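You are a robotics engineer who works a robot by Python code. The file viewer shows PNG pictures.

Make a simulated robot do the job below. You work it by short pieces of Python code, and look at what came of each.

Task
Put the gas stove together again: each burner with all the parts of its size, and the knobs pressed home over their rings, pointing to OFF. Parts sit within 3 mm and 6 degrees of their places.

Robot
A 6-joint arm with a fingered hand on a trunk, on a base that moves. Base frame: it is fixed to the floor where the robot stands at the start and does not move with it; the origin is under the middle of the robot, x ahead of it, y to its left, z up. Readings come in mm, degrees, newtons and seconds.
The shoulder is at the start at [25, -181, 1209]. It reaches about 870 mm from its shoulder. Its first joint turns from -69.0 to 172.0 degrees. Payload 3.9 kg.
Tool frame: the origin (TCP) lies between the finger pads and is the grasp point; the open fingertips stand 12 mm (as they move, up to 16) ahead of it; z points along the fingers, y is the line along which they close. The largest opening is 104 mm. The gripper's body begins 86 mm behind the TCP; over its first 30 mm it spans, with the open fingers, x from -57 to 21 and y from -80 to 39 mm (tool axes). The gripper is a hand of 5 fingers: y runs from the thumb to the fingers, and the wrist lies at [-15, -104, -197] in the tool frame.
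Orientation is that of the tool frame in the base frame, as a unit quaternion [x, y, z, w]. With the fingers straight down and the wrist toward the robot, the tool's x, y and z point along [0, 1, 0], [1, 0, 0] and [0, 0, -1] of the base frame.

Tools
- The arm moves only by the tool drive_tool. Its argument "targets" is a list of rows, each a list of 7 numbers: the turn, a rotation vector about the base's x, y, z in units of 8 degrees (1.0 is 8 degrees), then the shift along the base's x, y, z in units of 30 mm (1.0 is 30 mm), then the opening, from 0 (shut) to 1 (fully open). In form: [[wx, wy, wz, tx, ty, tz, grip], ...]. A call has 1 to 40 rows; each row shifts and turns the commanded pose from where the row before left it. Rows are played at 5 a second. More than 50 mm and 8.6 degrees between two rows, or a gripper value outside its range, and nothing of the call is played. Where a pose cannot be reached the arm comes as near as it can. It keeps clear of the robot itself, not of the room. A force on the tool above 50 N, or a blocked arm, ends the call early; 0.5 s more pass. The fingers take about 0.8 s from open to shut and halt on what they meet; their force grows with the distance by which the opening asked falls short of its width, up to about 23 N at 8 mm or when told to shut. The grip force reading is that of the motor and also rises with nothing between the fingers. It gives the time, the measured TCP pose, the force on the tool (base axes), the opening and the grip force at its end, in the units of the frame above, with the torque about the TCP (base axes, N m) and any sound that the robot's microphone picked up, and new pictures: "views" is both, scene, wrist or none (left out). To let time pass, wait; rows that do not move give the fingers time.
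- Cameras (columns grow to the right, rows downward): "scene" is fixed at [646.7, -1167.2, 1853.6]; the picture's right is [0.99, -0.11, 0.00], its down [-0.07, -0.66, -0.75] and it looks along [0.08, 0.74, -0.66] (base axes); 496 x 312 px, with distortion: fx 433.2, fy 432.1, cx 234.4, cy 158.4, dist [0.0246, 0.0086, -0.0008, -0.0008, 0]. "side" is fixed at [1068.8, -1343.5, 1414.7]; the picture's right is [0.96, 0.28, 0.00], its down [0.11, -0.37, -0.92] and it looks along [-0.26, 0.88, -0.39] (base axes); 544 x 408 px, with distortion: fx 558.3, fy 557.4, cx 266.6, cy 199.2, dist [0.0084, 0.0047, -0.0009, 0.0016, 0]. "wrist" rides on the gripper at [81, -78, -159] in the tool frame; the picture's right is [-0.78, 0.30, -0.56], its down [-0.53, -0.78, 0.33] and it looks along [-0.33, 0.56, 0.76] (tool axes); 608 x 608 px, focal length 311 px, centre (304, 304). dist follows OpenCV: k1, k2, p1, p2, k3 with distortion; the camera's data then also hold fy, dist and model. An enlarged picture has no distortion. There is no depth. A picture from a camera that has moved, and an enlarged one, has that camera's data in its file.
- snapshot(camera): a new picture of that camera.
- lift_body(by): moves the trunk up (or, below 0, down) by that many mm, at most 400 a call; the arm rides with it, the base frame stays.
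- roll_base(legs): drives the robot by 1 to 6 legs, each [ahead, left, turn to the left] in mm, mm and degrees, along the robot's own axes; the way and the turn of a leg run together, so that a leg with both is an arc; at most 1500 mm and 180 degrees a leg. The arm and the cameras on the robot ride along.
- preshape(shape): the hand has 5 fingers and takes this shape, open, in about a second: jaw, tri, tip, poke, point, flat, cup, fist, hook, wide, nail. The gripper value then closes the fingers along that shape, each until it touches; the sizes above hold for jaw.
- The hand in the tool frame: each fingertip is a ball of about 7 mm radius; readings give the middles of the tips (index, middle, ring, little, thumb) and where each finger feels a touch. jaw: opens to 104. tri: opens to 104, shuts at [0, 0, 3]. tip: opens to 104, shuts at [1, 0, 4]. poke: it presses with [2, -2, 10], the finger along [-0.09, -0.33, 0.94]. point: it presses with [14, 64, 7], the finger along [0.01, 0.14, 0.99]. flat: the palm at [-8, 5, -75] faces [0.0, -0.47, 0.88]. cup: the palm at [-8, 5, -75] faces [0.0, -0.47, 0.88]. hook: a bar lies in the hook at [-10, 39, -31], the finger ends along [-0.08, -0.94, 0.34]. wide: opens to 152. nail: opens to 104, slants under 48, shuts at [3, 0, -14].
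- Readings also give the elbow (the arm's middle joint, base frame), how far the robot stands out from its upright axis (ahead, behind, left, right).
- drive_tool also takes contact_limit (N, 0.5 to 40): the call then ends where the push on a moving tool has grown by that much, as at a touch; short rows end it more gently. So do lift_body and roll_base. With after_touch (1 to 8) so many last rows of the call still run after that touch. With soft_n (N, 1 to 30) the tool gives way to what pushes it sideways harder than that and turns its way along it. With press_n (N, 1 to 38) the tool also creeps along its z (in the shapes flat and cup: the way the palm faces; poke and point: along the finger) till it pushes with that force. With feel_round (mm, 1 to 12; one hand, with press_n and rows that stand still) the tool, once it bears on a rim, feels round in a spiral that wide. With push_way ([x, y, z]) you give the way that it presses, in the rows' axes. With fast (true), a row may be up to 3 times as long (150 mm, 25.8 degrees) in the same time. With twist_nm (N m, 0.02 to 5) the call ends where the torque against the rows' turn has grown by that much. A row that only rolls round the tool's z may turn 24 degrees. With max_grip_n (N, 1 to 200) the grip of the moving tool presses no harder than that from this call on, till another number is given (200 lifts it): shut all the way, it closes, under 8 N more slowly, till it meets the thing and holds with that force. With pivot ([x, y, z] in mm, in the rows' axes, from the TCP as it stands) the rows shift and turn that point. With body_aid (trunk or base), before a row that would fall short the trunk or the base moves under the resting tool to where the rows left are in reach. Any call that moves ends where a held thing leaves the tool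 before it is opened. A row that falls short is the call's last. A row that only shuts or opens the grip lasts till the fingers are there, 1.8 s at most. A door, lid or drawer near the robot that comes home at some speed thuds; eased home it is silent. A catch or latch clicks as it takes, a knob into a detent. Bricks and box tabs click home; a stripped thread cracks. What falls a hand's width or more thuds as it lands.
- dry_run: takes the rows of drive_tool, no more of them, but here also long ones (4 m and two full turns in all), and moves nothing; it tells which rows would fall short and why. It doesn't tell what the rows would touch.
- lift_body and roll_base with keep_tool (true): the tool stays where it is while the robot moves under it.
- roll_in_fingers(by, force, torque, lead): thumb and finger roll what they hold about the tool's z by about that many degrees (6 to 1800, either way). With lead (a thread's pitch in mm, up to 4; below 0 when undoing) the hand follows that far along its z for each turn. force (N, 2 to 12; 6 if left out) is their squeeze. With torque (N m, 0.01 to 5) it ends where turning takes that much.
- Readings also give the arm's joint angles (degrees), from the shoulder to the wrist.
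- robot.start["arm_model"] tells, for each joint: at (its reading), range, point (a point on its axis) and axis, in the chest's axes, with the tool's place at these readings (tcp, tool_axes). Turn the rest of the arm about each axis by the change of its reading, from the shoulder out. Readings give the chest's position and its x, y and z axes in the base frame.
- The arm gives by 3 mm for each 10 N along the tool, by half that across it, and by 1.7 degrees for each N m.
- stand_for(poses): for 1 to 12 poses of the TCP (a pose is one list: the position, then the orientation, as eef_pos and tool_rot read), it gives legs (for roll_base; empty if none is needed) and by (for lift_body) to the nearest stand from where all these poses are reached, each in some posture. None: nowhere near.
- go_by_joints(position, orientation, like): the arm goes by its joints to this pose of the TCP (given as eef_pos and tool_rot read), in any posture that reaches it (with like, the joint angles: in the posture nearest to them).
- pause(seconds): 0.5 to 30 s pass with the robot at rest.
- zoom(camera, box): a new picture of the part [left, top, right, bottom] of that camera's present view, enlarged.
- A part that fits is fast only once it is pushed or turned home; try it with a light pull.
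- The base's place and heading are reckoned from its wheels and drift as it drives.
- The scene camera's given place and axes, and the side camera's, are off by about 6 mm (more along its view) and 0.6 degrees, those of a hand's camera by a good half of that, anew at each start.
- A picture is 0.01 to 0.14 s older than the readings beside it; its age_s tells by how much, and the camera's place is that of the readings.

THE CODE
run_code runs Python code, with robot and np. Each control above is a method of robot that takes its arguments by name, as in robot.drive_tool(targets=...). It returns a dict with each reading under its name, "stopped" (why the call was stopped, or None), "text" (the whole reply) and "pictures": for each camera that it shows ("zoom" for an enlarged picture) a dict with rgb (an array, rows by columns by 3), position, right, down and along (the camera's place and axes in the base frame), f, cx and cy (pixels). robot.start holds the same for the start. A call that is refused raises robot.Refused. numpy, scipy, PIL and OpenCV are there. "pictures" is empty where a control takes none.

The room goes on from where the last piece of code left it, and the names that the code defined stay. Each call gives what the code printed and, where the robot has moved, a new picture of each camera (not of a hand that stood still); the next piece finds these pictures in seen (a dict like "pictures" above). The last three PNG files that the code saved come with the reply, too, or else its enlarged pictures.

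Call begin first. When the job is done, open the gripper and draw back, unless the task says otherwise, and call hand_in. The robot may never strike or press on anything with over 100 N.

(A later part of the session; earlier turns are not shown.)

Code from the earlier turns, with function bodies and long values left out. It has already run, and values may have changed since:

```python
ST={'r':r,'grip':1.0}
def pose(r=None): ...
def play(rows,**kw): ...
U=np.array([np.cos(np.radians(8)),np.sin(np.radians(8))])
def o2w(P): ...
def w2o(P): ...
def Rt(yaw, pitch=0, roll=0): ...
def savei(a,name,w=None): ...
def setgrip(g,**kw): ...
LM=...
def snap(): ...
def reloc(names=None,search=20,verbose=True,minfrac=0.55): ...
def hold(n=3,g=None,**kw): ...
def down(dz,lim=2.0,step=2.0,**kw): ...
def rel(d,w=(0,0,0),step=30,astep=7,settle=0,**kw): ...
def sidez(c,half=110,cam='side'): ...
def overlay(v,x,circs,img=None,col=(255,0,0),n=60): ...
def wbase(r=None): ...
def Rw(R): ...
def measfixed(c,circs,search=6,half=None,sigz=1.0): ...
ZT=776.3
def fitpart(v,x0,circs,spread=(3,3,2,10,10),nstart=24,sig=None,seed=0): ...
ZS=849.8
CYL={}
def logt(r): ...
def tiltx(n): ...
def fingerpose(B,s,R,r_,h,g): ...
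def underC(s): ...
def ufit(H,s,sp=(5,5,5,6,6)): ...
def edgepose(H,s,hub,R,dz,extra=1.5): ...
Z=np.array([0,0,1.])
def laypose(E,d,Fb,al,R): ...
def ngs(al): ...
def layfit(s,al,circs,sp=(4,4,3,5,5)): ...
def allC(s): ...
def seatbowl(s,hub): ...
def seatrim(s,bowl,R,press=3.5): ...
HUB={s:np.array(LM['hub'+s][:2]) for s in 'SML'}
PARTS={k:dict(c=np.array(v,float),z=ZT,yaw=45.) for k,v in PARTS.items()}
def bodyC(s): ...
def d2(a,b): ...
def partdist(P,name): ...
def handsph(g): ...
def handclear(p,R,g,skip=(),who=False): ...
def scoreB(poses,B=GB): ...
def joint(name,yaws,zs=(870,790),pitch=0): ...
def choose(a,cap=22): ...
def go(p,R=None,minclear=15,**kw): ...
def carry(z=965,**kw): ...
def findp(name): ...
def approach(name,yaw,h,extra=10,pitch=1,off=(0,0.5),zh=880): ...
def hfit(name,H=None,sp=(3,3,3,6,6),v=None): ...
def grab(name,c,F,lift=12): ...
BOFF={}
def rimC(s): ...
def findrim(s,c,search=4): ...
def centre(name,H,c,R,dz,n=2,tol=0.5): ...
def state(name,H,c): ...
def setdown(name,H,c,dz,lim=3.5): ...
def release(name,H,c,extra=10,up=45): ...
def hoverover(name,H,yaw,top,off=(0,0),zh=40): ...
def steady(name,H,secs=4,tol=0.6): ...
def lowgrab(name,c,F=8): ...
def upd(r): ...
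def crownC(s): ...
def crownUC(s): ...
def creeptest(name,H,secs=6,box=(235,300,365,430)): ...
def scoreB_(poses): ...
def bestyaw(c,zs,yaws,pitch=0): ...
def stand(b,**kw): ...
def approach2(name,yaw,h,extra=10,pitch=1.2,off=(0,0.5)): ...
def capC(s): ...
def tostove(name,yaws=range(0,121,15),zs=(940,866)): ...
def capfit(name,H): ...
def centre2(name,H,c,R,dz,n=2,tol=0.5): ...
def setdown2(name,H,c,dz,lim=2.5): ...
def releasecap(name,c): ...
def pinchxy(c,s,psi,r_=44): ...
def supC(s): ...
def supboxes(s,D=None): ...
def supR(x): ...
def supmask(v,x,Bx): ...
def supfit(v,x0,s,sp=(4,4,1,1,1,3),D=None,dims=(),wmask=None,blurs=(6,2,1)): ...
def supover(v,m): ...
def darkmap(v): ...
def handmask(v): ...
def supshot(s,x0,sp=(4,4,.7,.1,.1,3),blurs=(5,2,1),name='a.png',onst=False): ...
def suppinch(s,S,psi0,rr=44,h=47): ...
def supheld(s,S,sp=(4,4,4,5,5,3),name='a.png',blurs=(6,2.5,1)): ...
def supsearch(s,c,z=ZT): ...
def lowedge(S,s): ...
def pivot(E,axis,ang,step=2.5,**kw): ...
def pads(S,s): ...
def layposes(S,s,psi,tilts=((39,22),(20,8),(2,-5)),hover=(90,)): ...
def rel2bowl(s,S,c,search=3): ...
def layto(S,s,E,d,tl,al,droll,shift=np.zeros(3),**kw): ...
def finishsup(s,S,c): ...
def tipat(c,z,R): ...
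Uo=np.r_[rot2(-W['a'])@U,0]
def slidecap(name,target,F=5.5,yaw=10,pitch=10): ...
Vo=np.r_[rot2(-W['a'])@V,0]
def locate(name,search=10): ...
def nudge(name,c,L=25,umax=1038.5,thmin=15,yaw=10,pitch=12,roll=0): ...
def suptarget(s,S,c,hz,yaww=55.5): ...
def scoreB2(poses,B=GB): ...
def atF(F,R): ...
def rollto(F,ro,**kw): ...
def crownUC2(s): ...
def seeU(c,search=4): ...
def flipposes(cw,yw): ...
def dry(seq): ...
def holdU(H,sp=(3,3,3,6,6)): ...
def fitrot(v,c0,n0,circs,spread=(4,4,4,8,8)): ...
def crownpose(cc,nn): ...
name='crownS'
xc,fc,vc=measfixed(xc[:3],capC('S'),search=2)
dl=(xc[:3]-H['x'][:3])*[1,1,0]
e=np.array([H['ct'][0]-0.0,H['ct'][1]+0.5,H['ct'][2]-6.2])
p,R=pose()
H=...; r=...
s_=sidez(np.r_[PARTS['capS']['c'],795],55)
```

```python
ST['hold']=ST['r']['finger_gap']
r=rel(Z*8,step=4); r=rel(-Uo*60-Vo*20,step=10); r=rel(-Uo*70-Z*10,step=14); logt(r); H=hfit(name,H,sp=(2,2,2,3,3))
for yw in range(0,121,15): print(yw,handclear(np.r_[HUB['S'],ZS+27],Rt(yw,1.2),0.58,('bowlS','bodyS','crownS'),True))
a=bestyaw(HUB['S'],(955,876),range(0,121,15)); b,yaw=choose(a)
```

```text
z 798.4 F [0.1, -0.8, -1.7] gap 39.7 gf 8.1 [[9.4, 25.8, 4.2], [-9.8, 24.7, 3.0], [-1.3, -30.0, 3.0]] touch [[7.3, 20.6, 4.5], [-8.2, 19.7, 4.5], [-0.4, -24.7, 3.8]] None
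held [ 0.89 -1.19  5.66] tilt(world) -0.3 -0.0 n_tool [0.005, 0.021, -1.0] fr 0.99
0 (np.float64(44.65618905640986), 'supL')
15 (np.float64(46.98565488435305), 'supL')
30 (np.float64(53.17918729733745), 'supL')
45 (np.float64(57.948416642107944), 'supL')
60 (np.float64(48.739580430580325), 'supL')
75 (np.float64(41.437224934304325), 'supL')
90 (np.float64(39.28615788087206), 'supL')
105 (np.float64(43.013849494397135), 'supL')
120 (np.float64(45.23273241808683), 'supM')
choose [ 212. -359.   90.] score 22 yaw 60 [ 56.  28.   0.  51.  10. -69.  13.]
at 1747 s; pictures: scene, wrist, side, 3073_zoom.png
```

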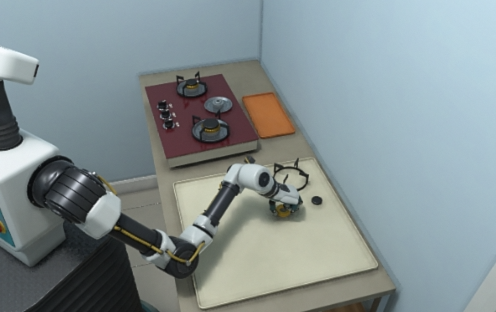

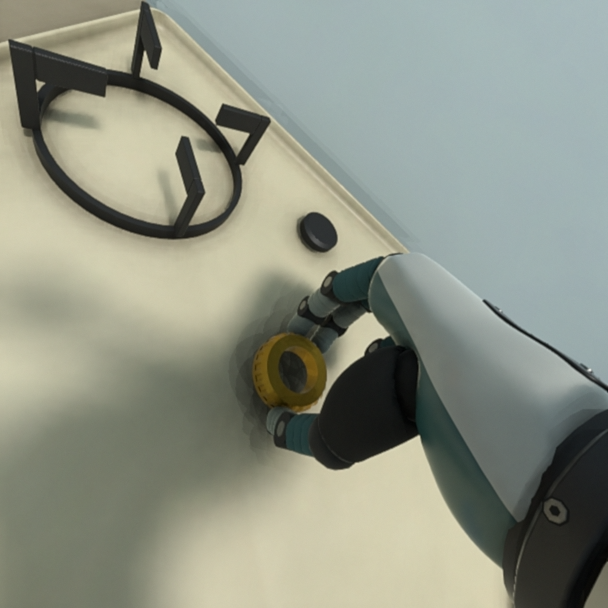

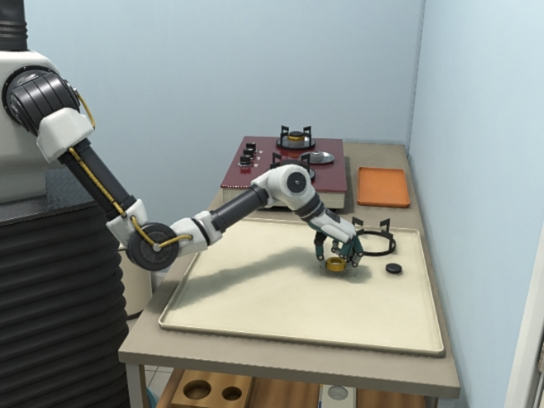

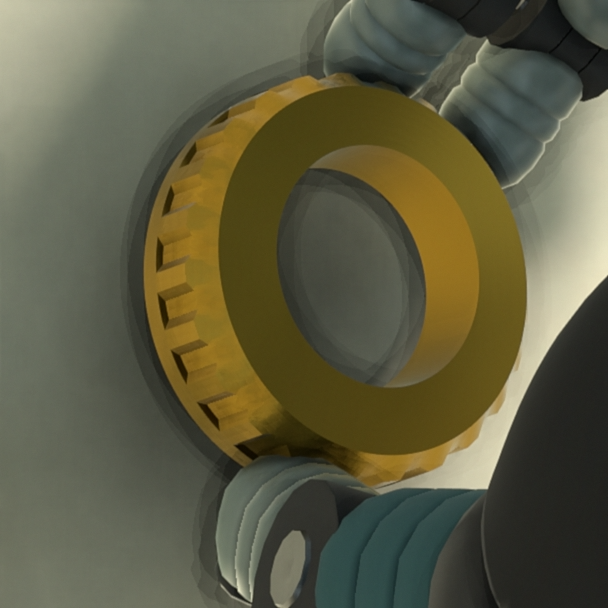

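```python
def carry2(z=965,db=40,rad=700,**kw):
    b=wbase(); a=np.radians(b[2]-db); p=w2o(np.r_[b[:2]+rad*np.array([np.cos(a),np.sin(a)]),z]); R=Rw(Rt(b[2]-30,6)); p0,R0=pose()
    if p0[2]<z-60: go(np.r_[p0[:2],z-60],R0,**kw)
    return go(p,R,**kw)
r=carry2(step=20,astep=4); logt(r); H=hfit(name,H,sp=(2,2,2,3,3))
stand(np.array([207,-355,90.]),held=(60,25)); logt(ST['r']); H=hfit(name,H,sp=(2,2,2,3,3)); print(o2w(pose()[0]))
savei(overlay(H['v'],H['x'],H['circs']),'a.png',400)
```

```text
z 963.8 F [0.0, 0.4, -1.4] gap 39.7 gf 7.8 [[9.4, 25.8, 4.2], [-9.8, 24.7, 3.0], [-1.3, -30.0, 3.0]] touch [[7.7, 20.8, 4.6], [-8.3, 19.7, 4.5], [-0.1, -25.4, 3.5]] None
held [ 0.97 -1.23  5.69] tilt(world) 0.5 -4.9 n_tool [0.007, 0.02, -1.0] fr 0.97
stand [ 204.3 -355.4   89.9] u 153 sweep 28 28 None gap 39.1 gf 8.3
z 963.7 F [0.4, -0.7, -1.4] gap 39.1 gf 8.3 [[9.4, 25.8, 4.2], [-9.6, 24.9, 3.1], [-1.7, -30.9, 2.8]] touch [[8.5, 22.4, 3.8], [-7.0, 20.6, 4.7], [-0.8, -24.5, 3.8]] None
held [ 0.6  -1.    5.91] tilt(world) 3.3 -3.5 n_tool [0.012, 0.023, -1.0] fr 0.97
[661.18 179.65 963.7 ]
at 1752 s; pictures: scene, wrist, side, a.png
```

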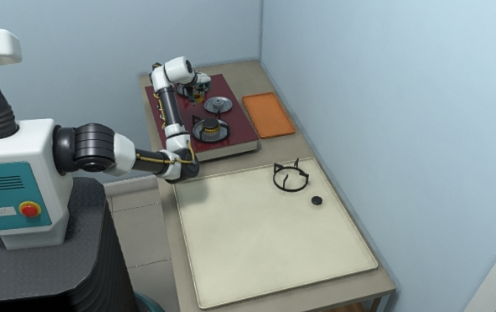

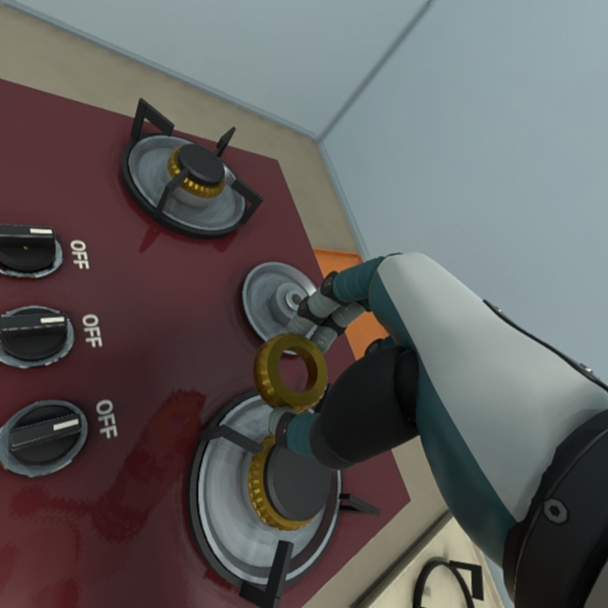

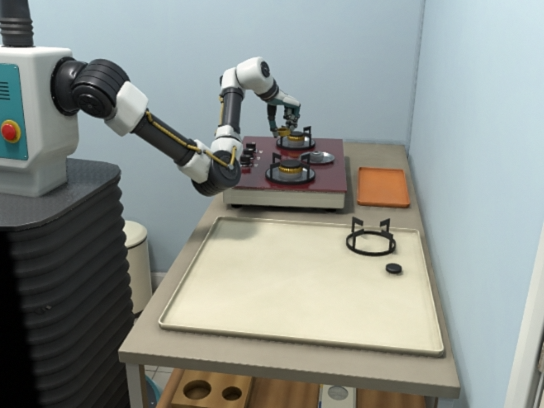

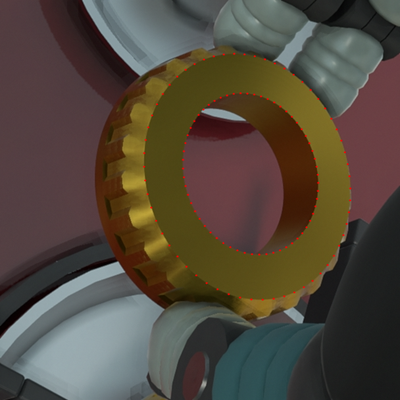

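```python
s='S'; yaw=60
c,R=hoverover(name,H,yaw,ZS+26,off=BOFF[s],zh=35)
H,c=centre(name,H,c,R,5)
s_=sidez(np.r_[HUB[s],880],55); savei(s_['rgb'],'b.png',700)
```

```text
bowl [796.24 203.4  850.52] fr 0.54
held [ 1.65 -1.2   5.65] tilt(world) -0.8 0.9 n_tool [0.006, 0.034, -0.999] fr 0.91
  err [0.67 0.34] height over stove 29.3 fr 0.53
held [ 1.58 -1.1   5.76] tilt(world) -0.8 0.8 n_tool [0.007, 0.033, -0.999] fr 0.93
  err [0.64 0.46] height over stove 29.2 fr 0.55
held [ 1.31 -1.21  5.63] tilt(world) -1.1 0.5 n_tool [0.015, 0.034, -0.999] fr 0.90
  err [0.26 0.06] height over stove 29.0 fr 0.55
at 1758 s; pictures: scene, wrist, side, a.png, b.png
```

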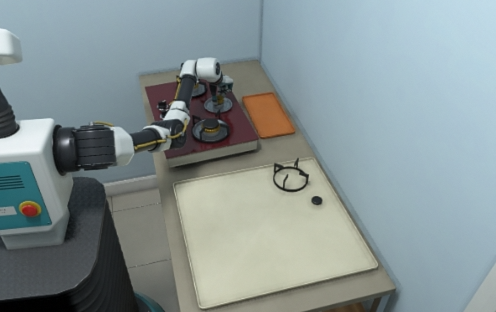

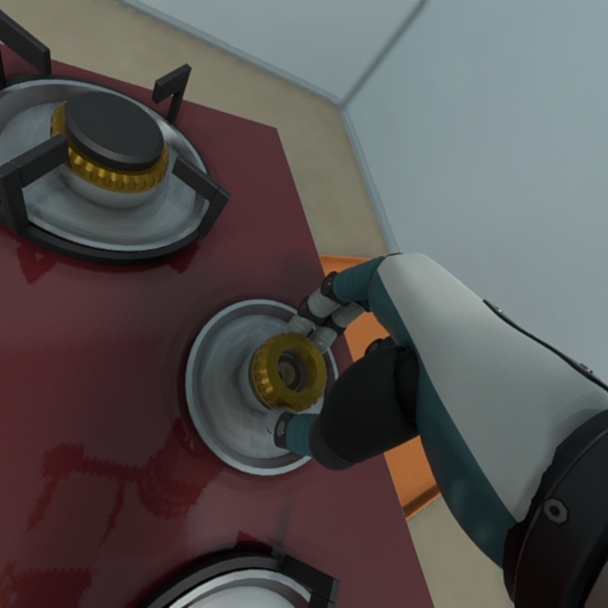

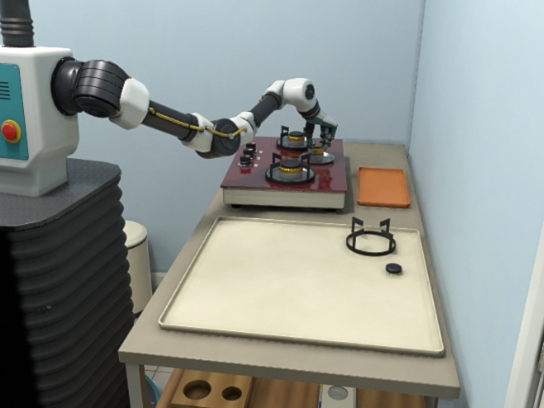

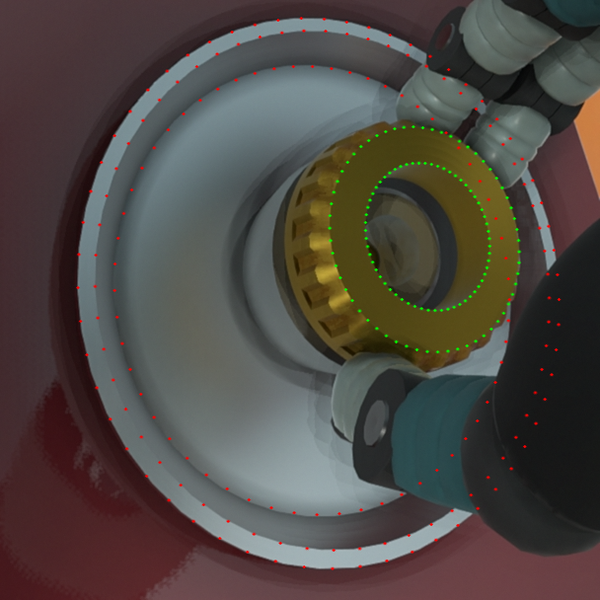

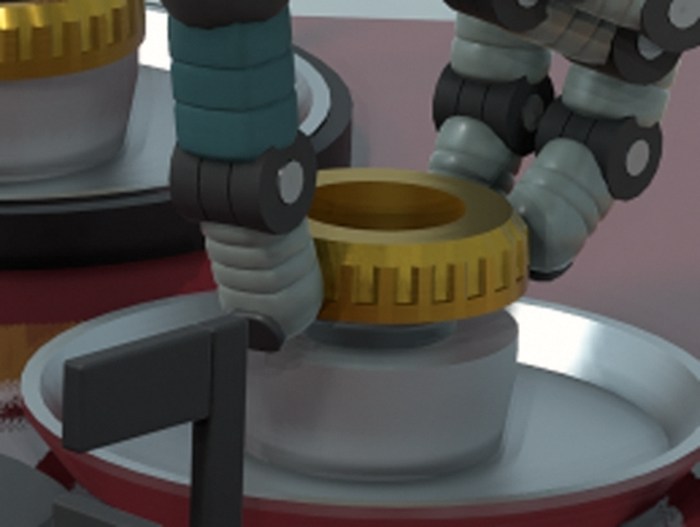

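```python
H=setdown(name,H,c,11,lim=3)
s_=sidez(np.r_[HUB[s],875],55); savei(s_['rgb'],'b.png',700)
```

```text
z 878.5 F [0.4, 0.5, 1.7] gap 39.1 gf 7.6 [[9.4, 25.8, 4.2], [-9.3, 23.8, 2.3], [-1.2, -30.1, 2.9]] touch [[8.5, 21.4, 3.9], [-8.2, 19.4, 4.2], [-0.3, -24.6, 4.0]] stopped in row 10: the force on the tool changed by as much as was asked; the commanded pose now lies on the row's line, as far along as the tool got
went 7.3 []
held [ 1.02 -1.34  5.61] tilt(world) 0.0 -0.0 n_tool [0.012, 0.013, -1.0] fr 0.95
  off [0.15 0.32] height over stove 21.1 (abs 21.9) tilt [ 0.01 -0.04]
at 1761 s; pictures: scene, wrist, side, a.png, b.png
```

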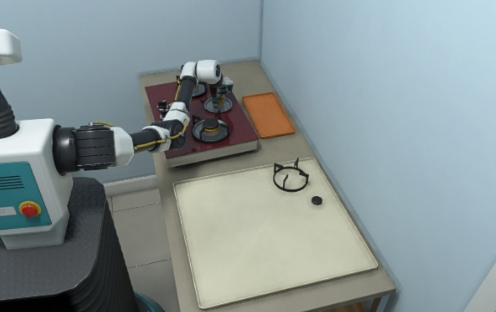

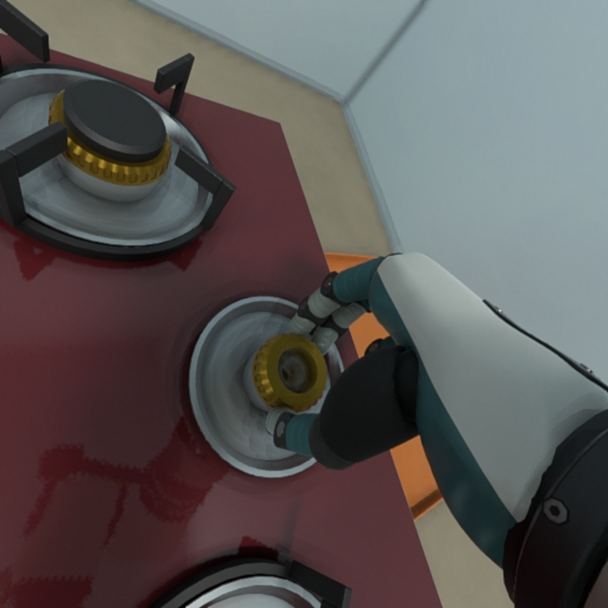

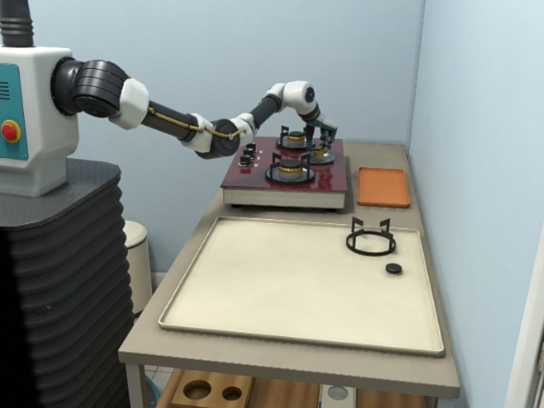

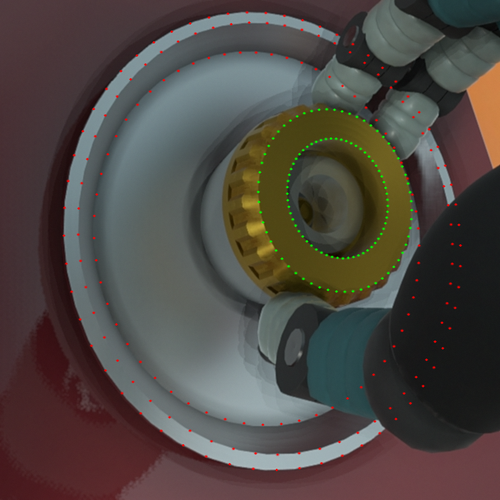

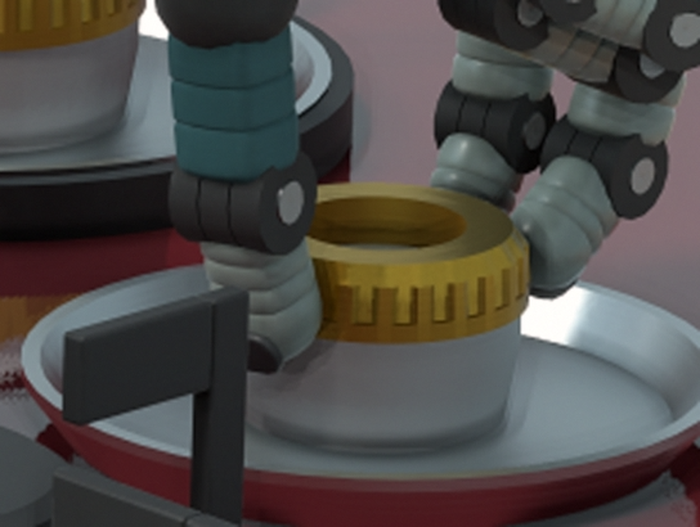

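```python
ST['hold']=None; release(name,H,c,extra=10); LM.pop('crownS',None); CYL['S']=(HUB['S'],58,885)
r=rel(Z*50,step=15); carry2(step=25)
stand(np.array([212,-392,50.])); setgrip(0.46)
cw=PARTS['capS']['c']; go(w2o(np.r_[cw-U*25,870]),Rw(Rt(15,6)),step=25); reloc(['capS']); print(wbase())
```

```text
z 879.0 F [0.0, 0.3, 0.4] gap 58.9 gf 0.0 [[9.2, 35.3, 4.1], [-9.0, 36.8, 3.4], [-0.6, -37.8, 3.6]] touch [] None
[]
crownS off [-0.59  0.24] height over stove 20.9 tilt [-0.07 -0.11] fr 0.88
stand [ 215.4 -389.8   50. ] u 159 sweep 37 37 None gap 59.6 gf 0.0
reloc ['capS'] t [-23.31 -14.69] a 6.63 res [0.]
[ 216.74 -392.91   50.03]
at 1772 s; pictures: scene, wrist, side, c.png
```

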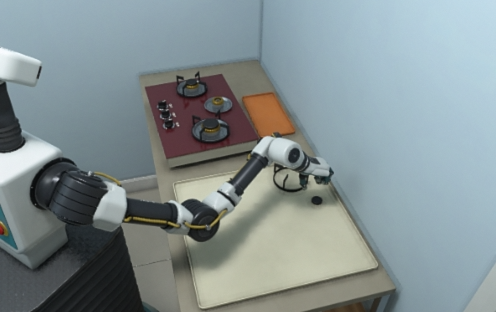

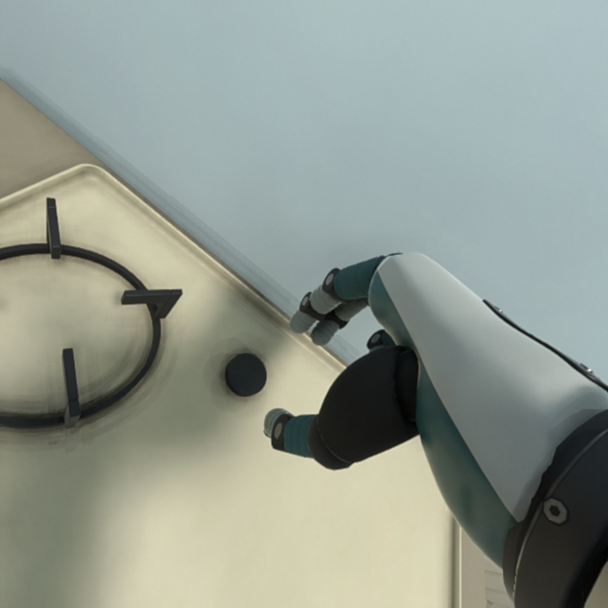

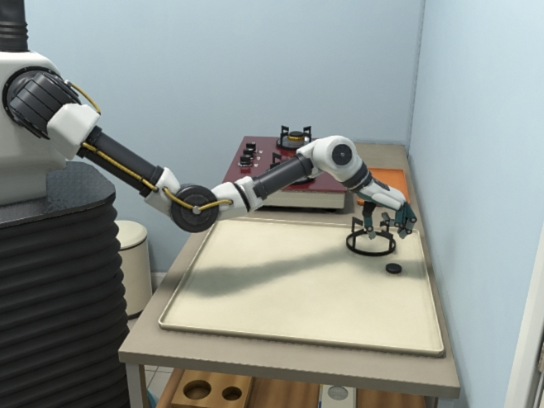

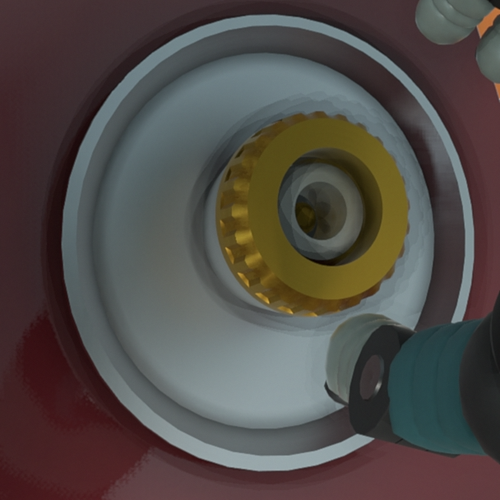

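```python
name='capS'
c,v=approach2(name,15,9,off=(0,-0.5))
p,R=pose(); H=hfit(name,dict(ct=(c-p)@R,nt=R.T@Z),sp=(2,2,3,1,1)); print(H['ct'])
r=down(H['ct'][2]-11.0); logt(r)
H=grab(name,H['x'][:3],8)
H=dict(ct=np.array([0.3,-1.5,11.0]),nt=np.array([0,0.02,-1.]),circs=capC('S')); H=capfit(name,H)
r=upd(robot.pause(seconds=6)); logt(r); H=capfit(name,H)
s_=sidez(np.r_[PARTS[name]['c'],800],50); savei(s_['rgb'],'a.png',700)
```

```text
hand clear (np.float64(17.159877496422176), 'trayrim')
servo 1 err [0.68 1.59] fr 0.50 z 776.5
z 791.9 F [0.7, 0.0, -0.1] gap 46.4 gf 0.0 [[9.1, 31.7, 3.9], [-9.3, 30.3, 4.2], [-0.9, -31.3, 3.0]] touch [] None
servo 1 err [-0.27  0.07] fr 0.59 z 776.7
held [-0.32 -0.36 16.31] tilt(world) -0.0 -0.2 n_tool [-0.001, 0.019, -1.0] fr 0.58
[-0.32 -0.36 16.31]
z 788.6 F [0.4, -0.4, 0.1] gap 46.4 gf 0.1 [[9.1, 31.7, 3.9], [-9.3, 30.3, 4.2], [-0.9, -31.3, 3.0]] touch [] None
z 788.7 F [0.0, 0.5, -1.2] gap 28.6 gf 6.2 [[9.2, 22.7, 4.1], [-7.9, 21.5, 4.4], [0.4, -22.7, 2.8]] touch [[8.1, 16.8, 3.6], [-6.2, 16.5, 3.6], [0.7, -17.6, 2.6]] None
z 800.3 F [-0.9, 0.2, 0.0] gap 9.5 gf 0.0 [[8.4, 12.2, 3.7], [-8.8, 12.8, 3.8], [-0.2, -13.1, 3.0]] touch [] stopped in row 3: the held thing left the tool; the commanded pose is now the measured one
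held [ 4.73 -0.32 14.62] tilt(world) -7.2 3.9 n_tool [0.114, 0.107, -0.988] fr 0.20
cap in hand [ 2.83 -2.34 10.95] fr 0.11
z 800.3 F [-0.5, 0.4, 0.5] gap 0.1 gf 4.5 [[9.0, 2.0, 3.7], [-8.8, 4.5, 3.5], [-0.1, -4.3, 2.9]] touch [] None
cap in hand [ 4.75  0.54 11.02] fr 0.14
at 1791 s; pictures: scene, wrist, side, b.png, a.png
```

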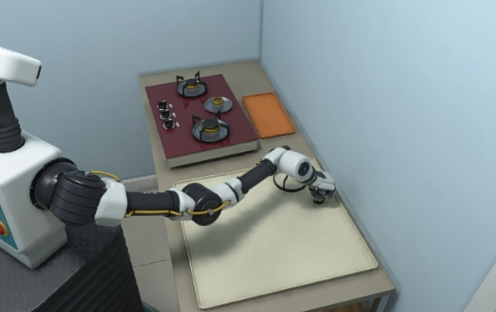

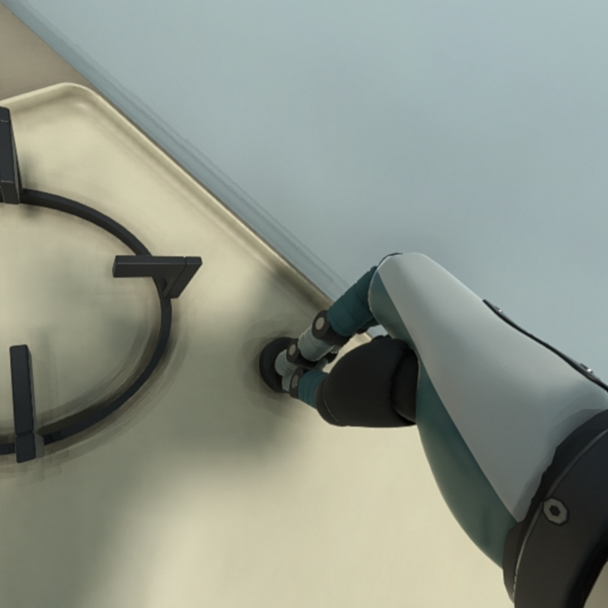

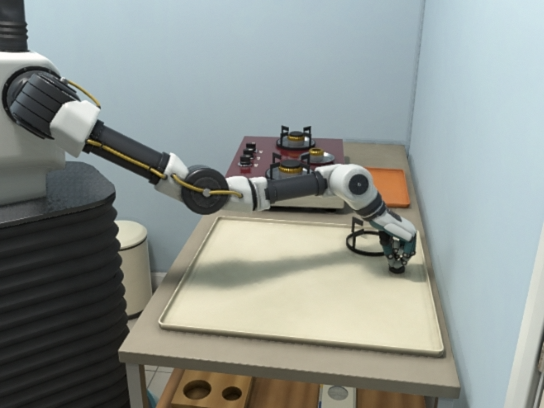

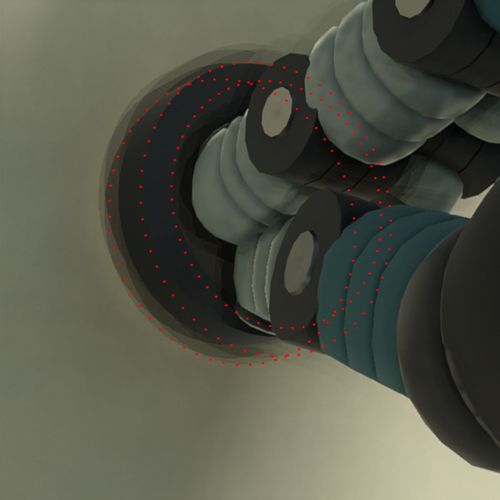

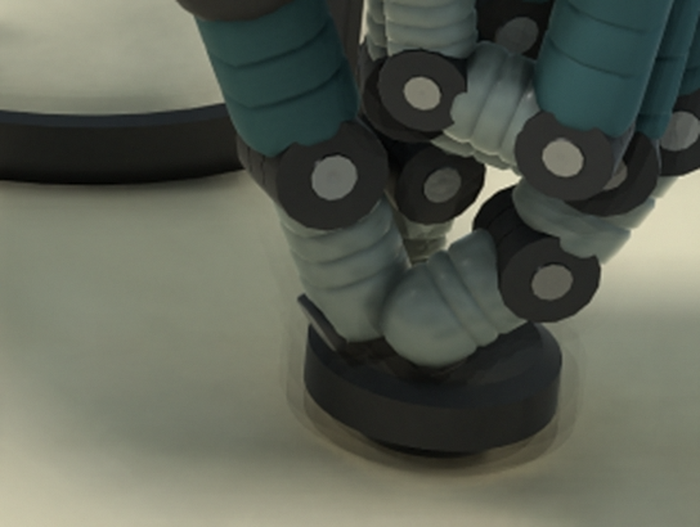

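```python
r=play([[0]*6+[0.46]]*4); r=rel(Z*6); p,R=pose()
snap(); x,fr,v=measfixed(np.r_[p[:2],ZT],capC('S'),search=6); print(x,fr); PARTS[name]['c']=o2w(x[:3])[:2]
c,v=approach2(name,15,9,off=(0,-0.5))
r=down(8,lim=1.5,step=1); logt(r); r=rel(Z*0.8,settle=1); logt(r)
p,R=pose(); H=hfit(name,dict(ct=(np.r_[c[:2],ZT]-p)@R,nt=R.T@Z),sp=(2,2,3,1,1)); savei(overlay(H['v'],H['x'],H['circs']),'a.png',500)
s_=sidez(np.r_[PARTS[name]['c'],790],45); savei(s_['rgb'],'b.png',700)
```

```text
[1024.28 -317.86  776.67    0.     -0.  ] 0.48055555555555557
hand clear (np.float64(11.737803365306092), 'trayrim')
servo 1 err [0.05 0.31] fr 0.47 z 776.8
z 791.5 F [-0.4, 0.3, 0.5] gap 46.7 gf 0.0 [[9.3, 31.1, 4.1], [-9.0, 30.7, 3.6], [0.4, -31.9, 3.4]] touch [] None
servo 1 err [ 0.27 -0.35] fr 0.55 z 776.5
z 786.6 F [0.4, -0.1, 0.7] gap 46.7 gf 0.0 [[9.3, 31.1, 4.1], [-9.0, 30.7, 3.6], [0.4, -31.9, 3.4]] touch [[4.1, -35.3, 12.3]] stopped in row 7: the force on the tool changed by as much as was asked; the commanded pose now lies on the row's line, as far along as the tool got
z 786.7 F [-0.1, 0.4, -1.2] gap 46.7 gf 0.0 [[9.3, 31.1, 4.1], [-9.0, 30.7, 3.6], [0.4, -31.9, 3.4]] touch [] None
held [ 0.77 -0.53  9.43] tilt(world) 0.1 -0.1 n_tool [-0.0, 0.02, -1.0] fr 0.57
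at 1801 s; pictures: scene, wrist, side, a.png, b.png
```

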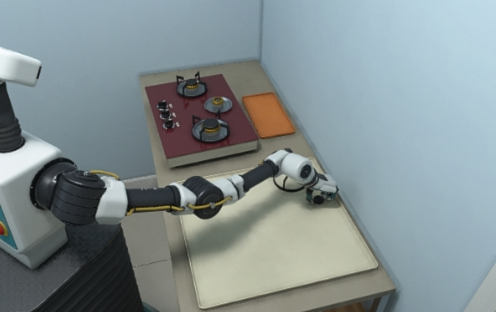

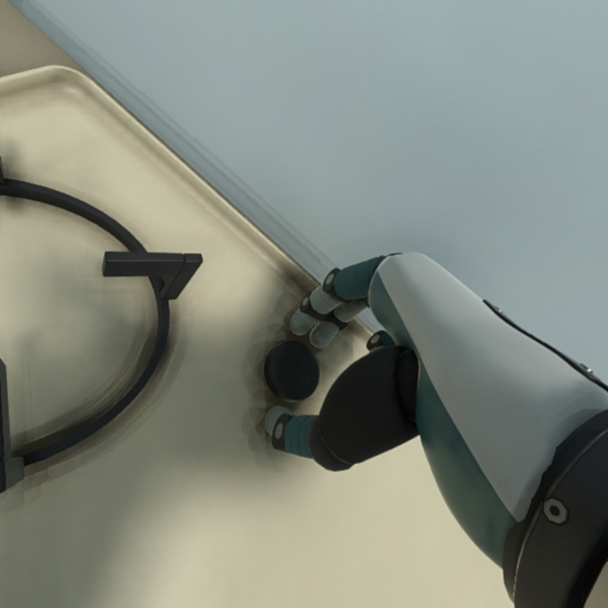

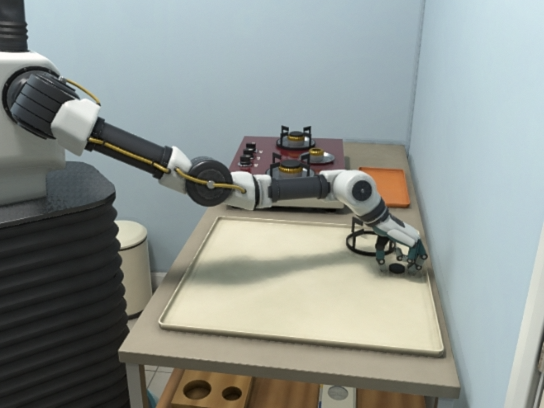

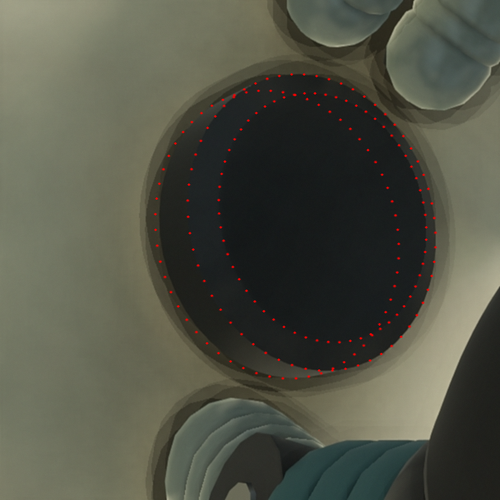

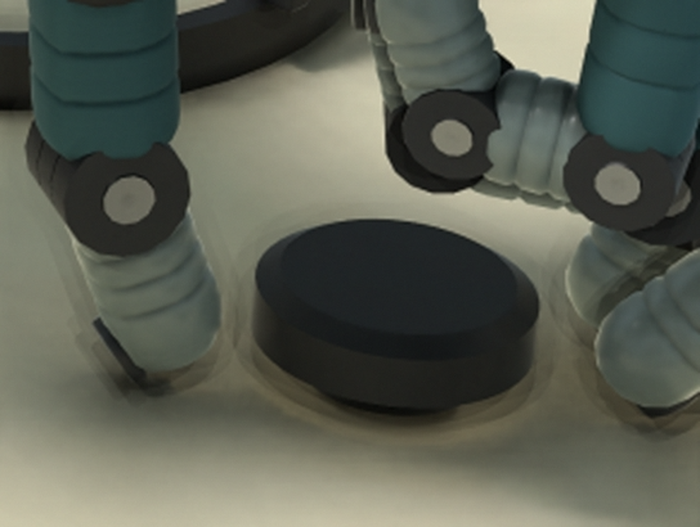

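```python
r=rel(Z*0.6+pose()[1]@np.array([0.5,-0.3,0]),settle=1); logt(r)
r=play([[0]*6+[0.0]]*5,max_grip_n=9); logt(r); r=upd(robot.pause(seconds=1.0)); logt(r)
r=rel(Z*5,step=1.5); logt(r)
H=dict(ct=np.array([0.3,-1.0,10.6]),nt=np.array([0,0.02,-1.]),circs=capC('S')); H=capfit(name,H)
if r['finger_gap']>22:
    r=rel(Z*5,step=2); r=upd(robot.pause(seconds=6)); logt(r); H=capfit(name,H)
s_=sidez(np.r_[PARTS[name]['c'],795],45); savei(s_['rgb'],'a.png',700)
```

```text
z 786.7 F [-0.5, 0.0, -0.8] gap 46.7 gf 0.1 [[9.3, 31.1, 4.1], [-9.0, 30.7, 3.6], [0.4, -31.9, 3.4]] touch [] None
z 786.4 F [-0.4, -0.3, 0.5] gap 29.8 gf 9.1 [[9.1, 20.6, 3.7], [-8.0, 21.5, 4.1], [0.5, -23.2, 2.6]] touch [[7.1, 16.0, 4.1], [-8.0, 15.8, 3.7], [0.3, -18.3, 3.1]] None
z 786.4 F [0.0, 0.1, -0.2] gap 29.8 gf 8.9 [[9.1, 20.6, 3.7], [-8.0, 21.5, 4.1], [0.5, -23.2, 2.6]] touch [[6.9, 15.8, 3.6], [-7.0, 16.3, 4.9], [0.2, -17.8, 2.9]] None
z 791.7 F [0.2, 0.4, -0.4] gap 29.8 gf 8.9 [[9.1, 20.6, 3.7], [-9.0, 20.7, 4.3], [0.5, -23.2, 2.6]] touch [[6.9, 16.4, 4.6], [-7.4, 15.7, 4.7], [-0.1, -18.7, 3.3]] None
cap in hand [-0.74 -0.05 10.61] fr 0.27
z 796.9 F [0.2, 0.4, -1.2] gap 30.0 gf 9.1 [[9.1, 20.6, 3.7], [-9.0, 20.7, 4.3], [0.5, -23.2, 2.6]] touch [[6.3, 15.7, 4.1], [-7.5, 16.2, 3.9], [-0.5, -18.0, 4.0]] None
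cap in hand [-0.59 -0.48 10.35] fr 0.29
at 1813 s; pictures: scene, wrist, side, b.png, a.png
```

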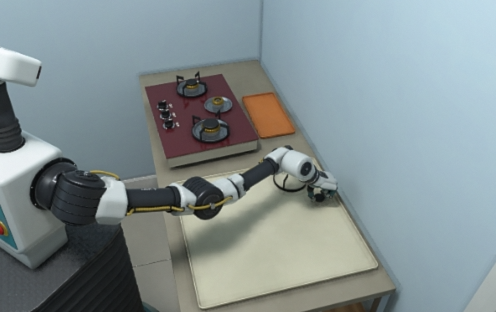

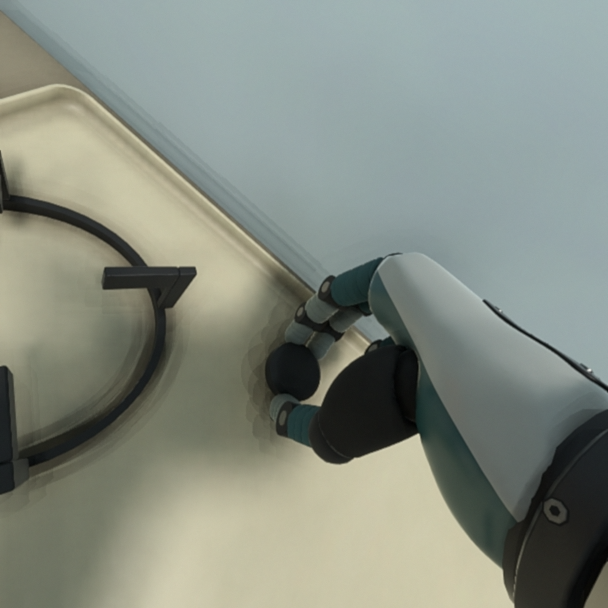

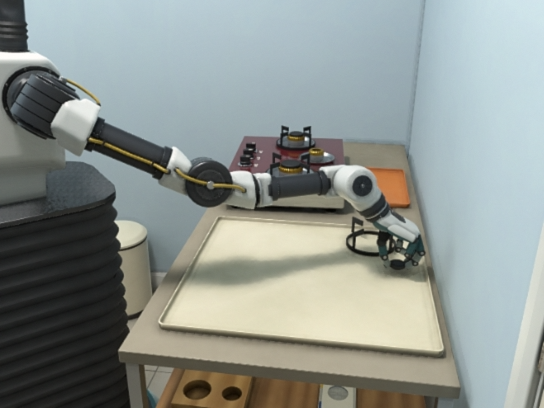

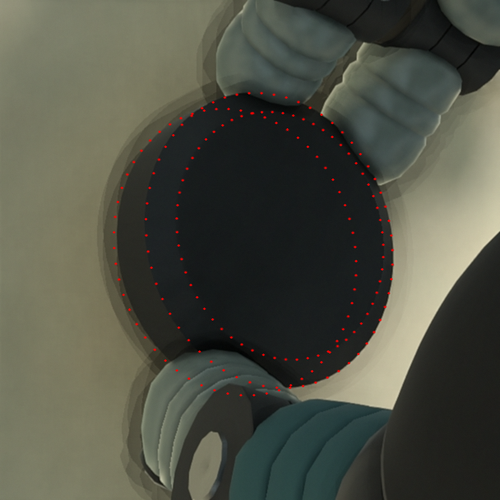

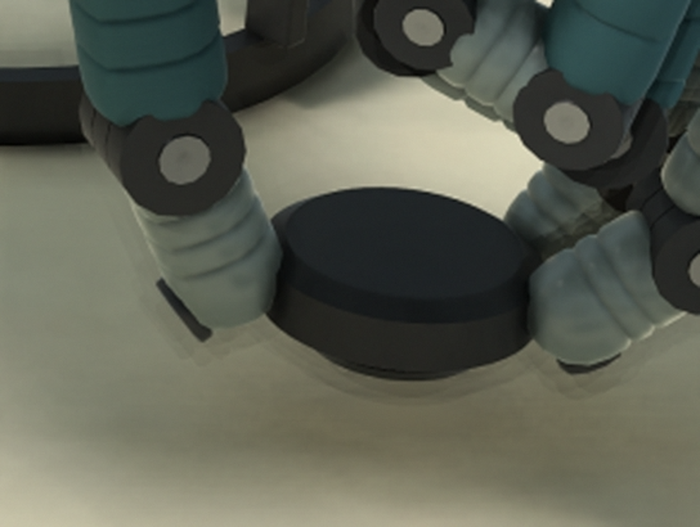

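```python
ST['hold']=ST['r']['finger_gap']; PARTS.pop('capS'); LM.pop('capS')
r=rel(-Uo*130-Vo*20,step=14); logt(r); H=capfit(name,H)
r=upd(robot.pause(seconds=3)); H=capfit(name,H)
r=carry2(step=20,astep=4); logt(r); H=capfit(name,H)
stand(np.array([207,-355,90.]),held=(60,25)); logt(ST['r']); H=capfit(name,H)
```

```text
z 796.5 F [0.0, -0.1, -1.2] gap 28.6 gf 9.0 [[9.1, 20.6, 3.7], [-7.6, 20.1, 3.6], [1.1, -24.2, 3.6]] touch [[7.4, 15.8, 4.2], [-5.9, 14.6, 4.2], [0.6, -18.0, 2.7]] None
cap in hand [ 0.01 -0.71 10.4 ] fr 0.44
cap in hand [-0.38 -0.54 10.46] fr 0.47
z 965.5 F [0.1, 0.0, -0.6] gap 27.9 gf 9.3 [[9.1, 20.6, 3.7], [-9.1, 20.6, 3.6], [2.0, -23.0, 3.2]] touch [[7.2, 16.6, 4.3], [-6.8, 14.6, 4.4], [0.3, -18.0, 2.6]] None
cap in hand [ 0.   -0.57 10.36] fr 0.46
stand [ 201.5 -359.6   89.2] u 149 sweep 29 29 None gap 28.4 gf 9.3
z 966.0 F [-0.2, -0.1, -0.1] gap 28.4 gf 9.3 [[9.1, 20.6, 3.7], [-9.1, 20.6, 3.6], [0.2, -23.3, 2.6]] touch [[7.1, 17.2, 4.8], [-6.7, 16.0, 4.3], [0.4, -17.5, 3.6]] None
cap in hand [-0.63 -0.53 10.37] fr 0.40
at 1825 s; pictures: scene, wrist, side, b.png
```

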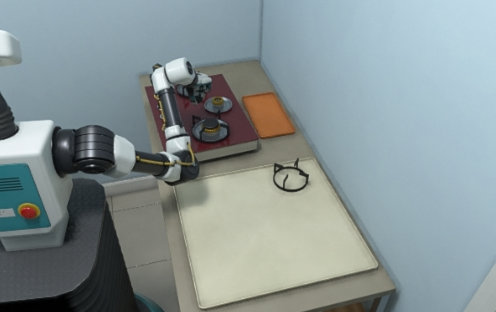

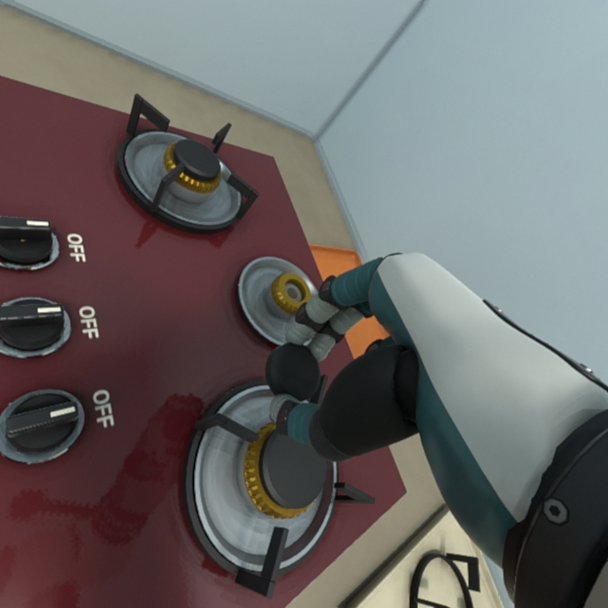

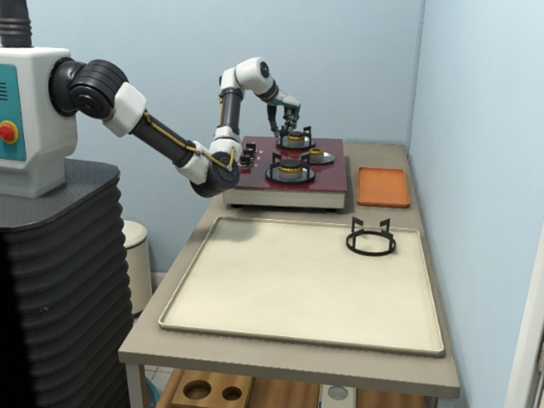

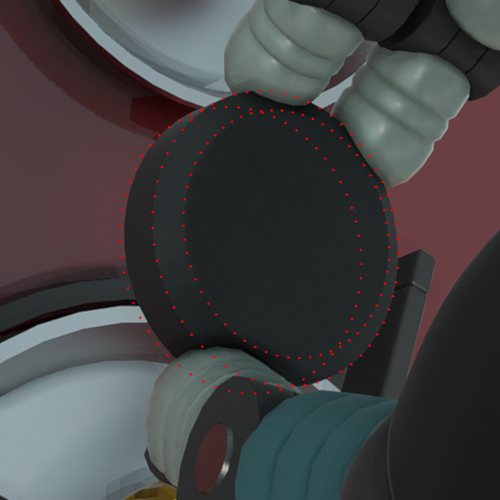

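```python
s='S'
c,R=hoverover(name,H,60,ZS+33,off=np.array([-0.45,0.35]),zh=35); H=capfit(name,H)
c=centre2(name,H,c,R,5); H=capfit(name,H)
s_=sidez(np.r_[HUB[s],885],45); savei(s_['rgb'],'a.png',700)
```

```text
bowl [796.64 203.2  849.85] fr 0.57
cap in hand [-0.75 -0.41 10.35] fr 0.44
  err [0.96 1.53] height over stove 35.0 fr 0.57
  err [1.09 0.69] height over stove 34.7 fr 0.55
  err [-0.    0.03] height over stove 34.7 fr 0.56
cap in hand [-0.43 -0.24 10.33] fr 0.39
at 1830 s; pictures: scene, wrist, side, b.png, a.png
```

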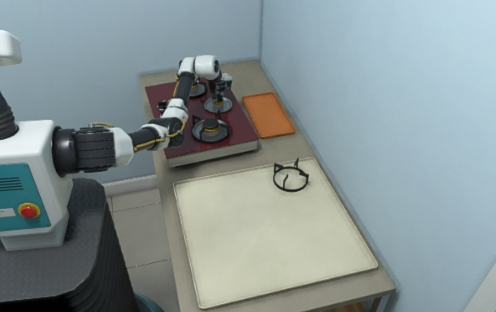

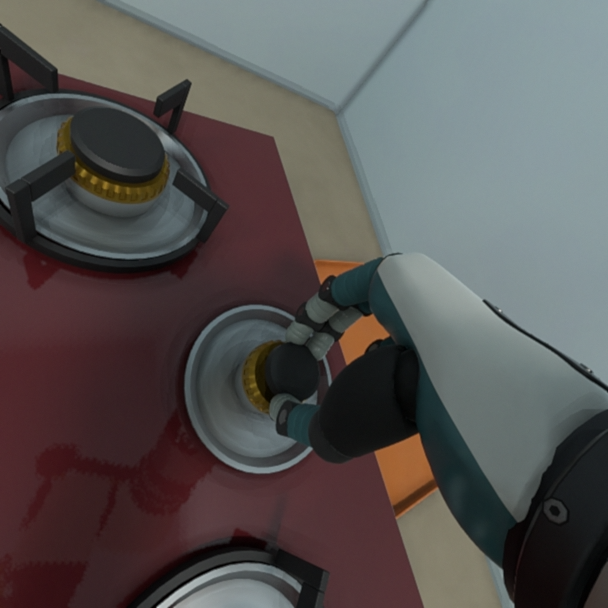

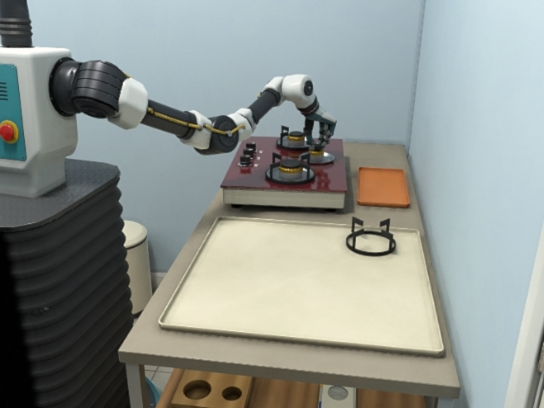

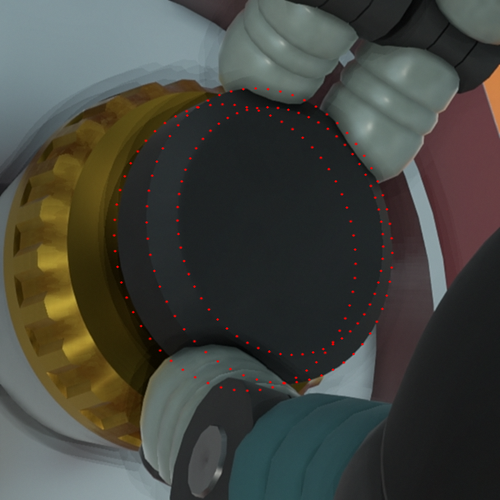

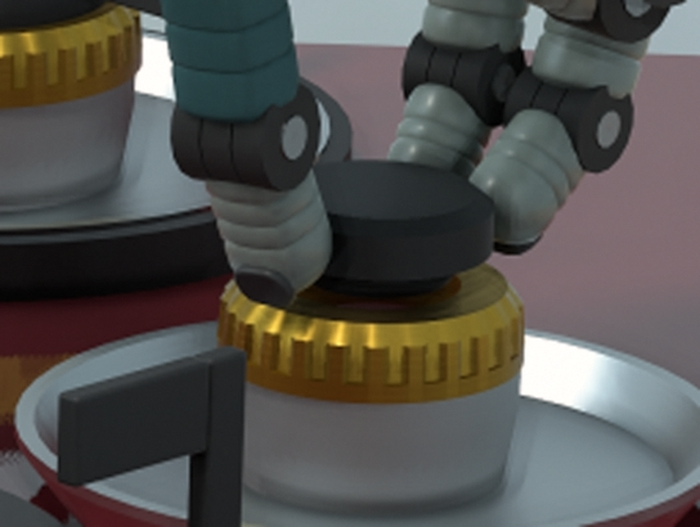

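```python
s_=sidez(np.r_[HUB[s],885],45); print({k:s_[k] for k in s_ if k!='rgb'}, s_['rgb'].shape)
cw3=np.r_[HUB['S'],ZS]
# locate crown in the side picture, then compare the held cap's predicted outline
xk,fk=fitpart(s_,np.r_[w2o(cw3+[0,0,20.9]),0,0],[(21,12),(23.9,0),(23.9,7.5)],spread=(12,12,12,.01,.01),sig=(60,60,60,.01,.01),nstart=60); print(xk,fk)
xp,fp=fitpart(s_,np.r_[xk[:3]+[0,0,13.8],0,0],[(17.85,4),(17.85,12),(14.9,14.3)],spread=(2,.3,2,.01,.01),sig=(5,.3,5,.01,.01),nstart=30); print(xp-xk,fp,(xp[:3]-xk[:3])@np.array(s_['right']))
savei(overlay(s_,xp,[(17.85,4),(17.85,12),(14.9,14.3)],overlay(s_,xk,[(21,12),(23.9,0),(23.9,7.5)]),col=(0,255,0)),'a.png',800)
```

```text
{'position': array([ 1068.9, -1343.3,  1414.7]), 'right': array([0.96, 0.28, 0.  ]), 'down': array([ 0.11, -0.37, -0.92]), 'along': array([-0.26,  0.88, -0.39]), 'f': 8656.6, 'cx': -483.3, 'cy': 984.2, 'age_s': 0.088} (410, 544, 3)
[789.37 158.63 887.84   0.     0.  ] 0.04722222222222222
[ 2.71 -0.   10.55 -0.   -0.  ] 0.06944444444444445 2.6003312260265647
at 1830 s; pictures: a.png
```

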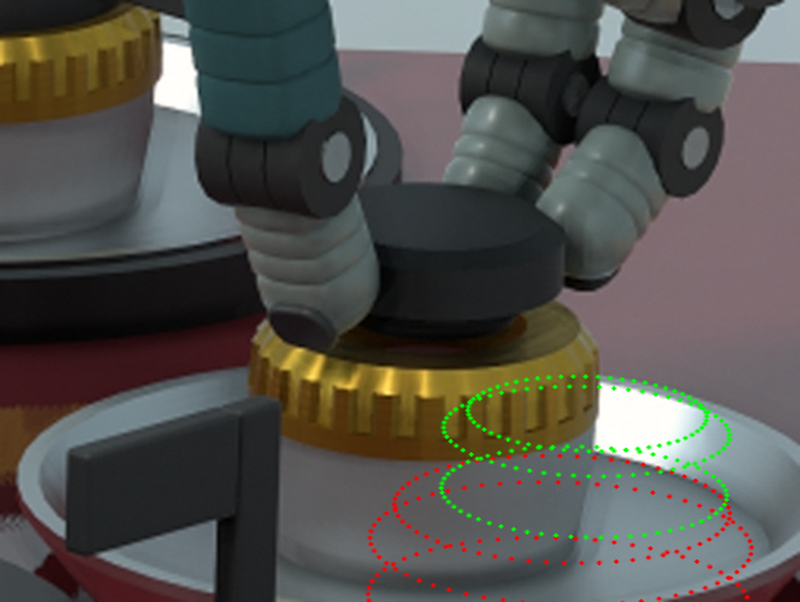

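```python
rel(np.array([-0.5,0,0]))
h,hc=setdown2(name,H,c,8,lim=2)
s_=sidez(np.r_[HUB[s],885],45); savei(s_['rgb'],'b.png',700)
```

```text
z 893.9 F [-0.4, 0.0, 1.8] gap 30.0 gf 9.1 [[8.7, 20.8, 2.7], [-7.8, 19.9, 3.2], [0.6, -24.3, 2.7]] touch [[8.0, 15.7, 3.4], [-7.0, 15.5, 4.9], [1.2, -17.8, 3.2]] stopped in row 7: the force on the tool changed by as much as was asked; the commanded pose now lies on the row's line, as far along as the tool got
went 3.7 off [-0.9   1.59] height over stove 30.9
at 1833 s; pictures: scene, wrist, side, a.png, b.png
```

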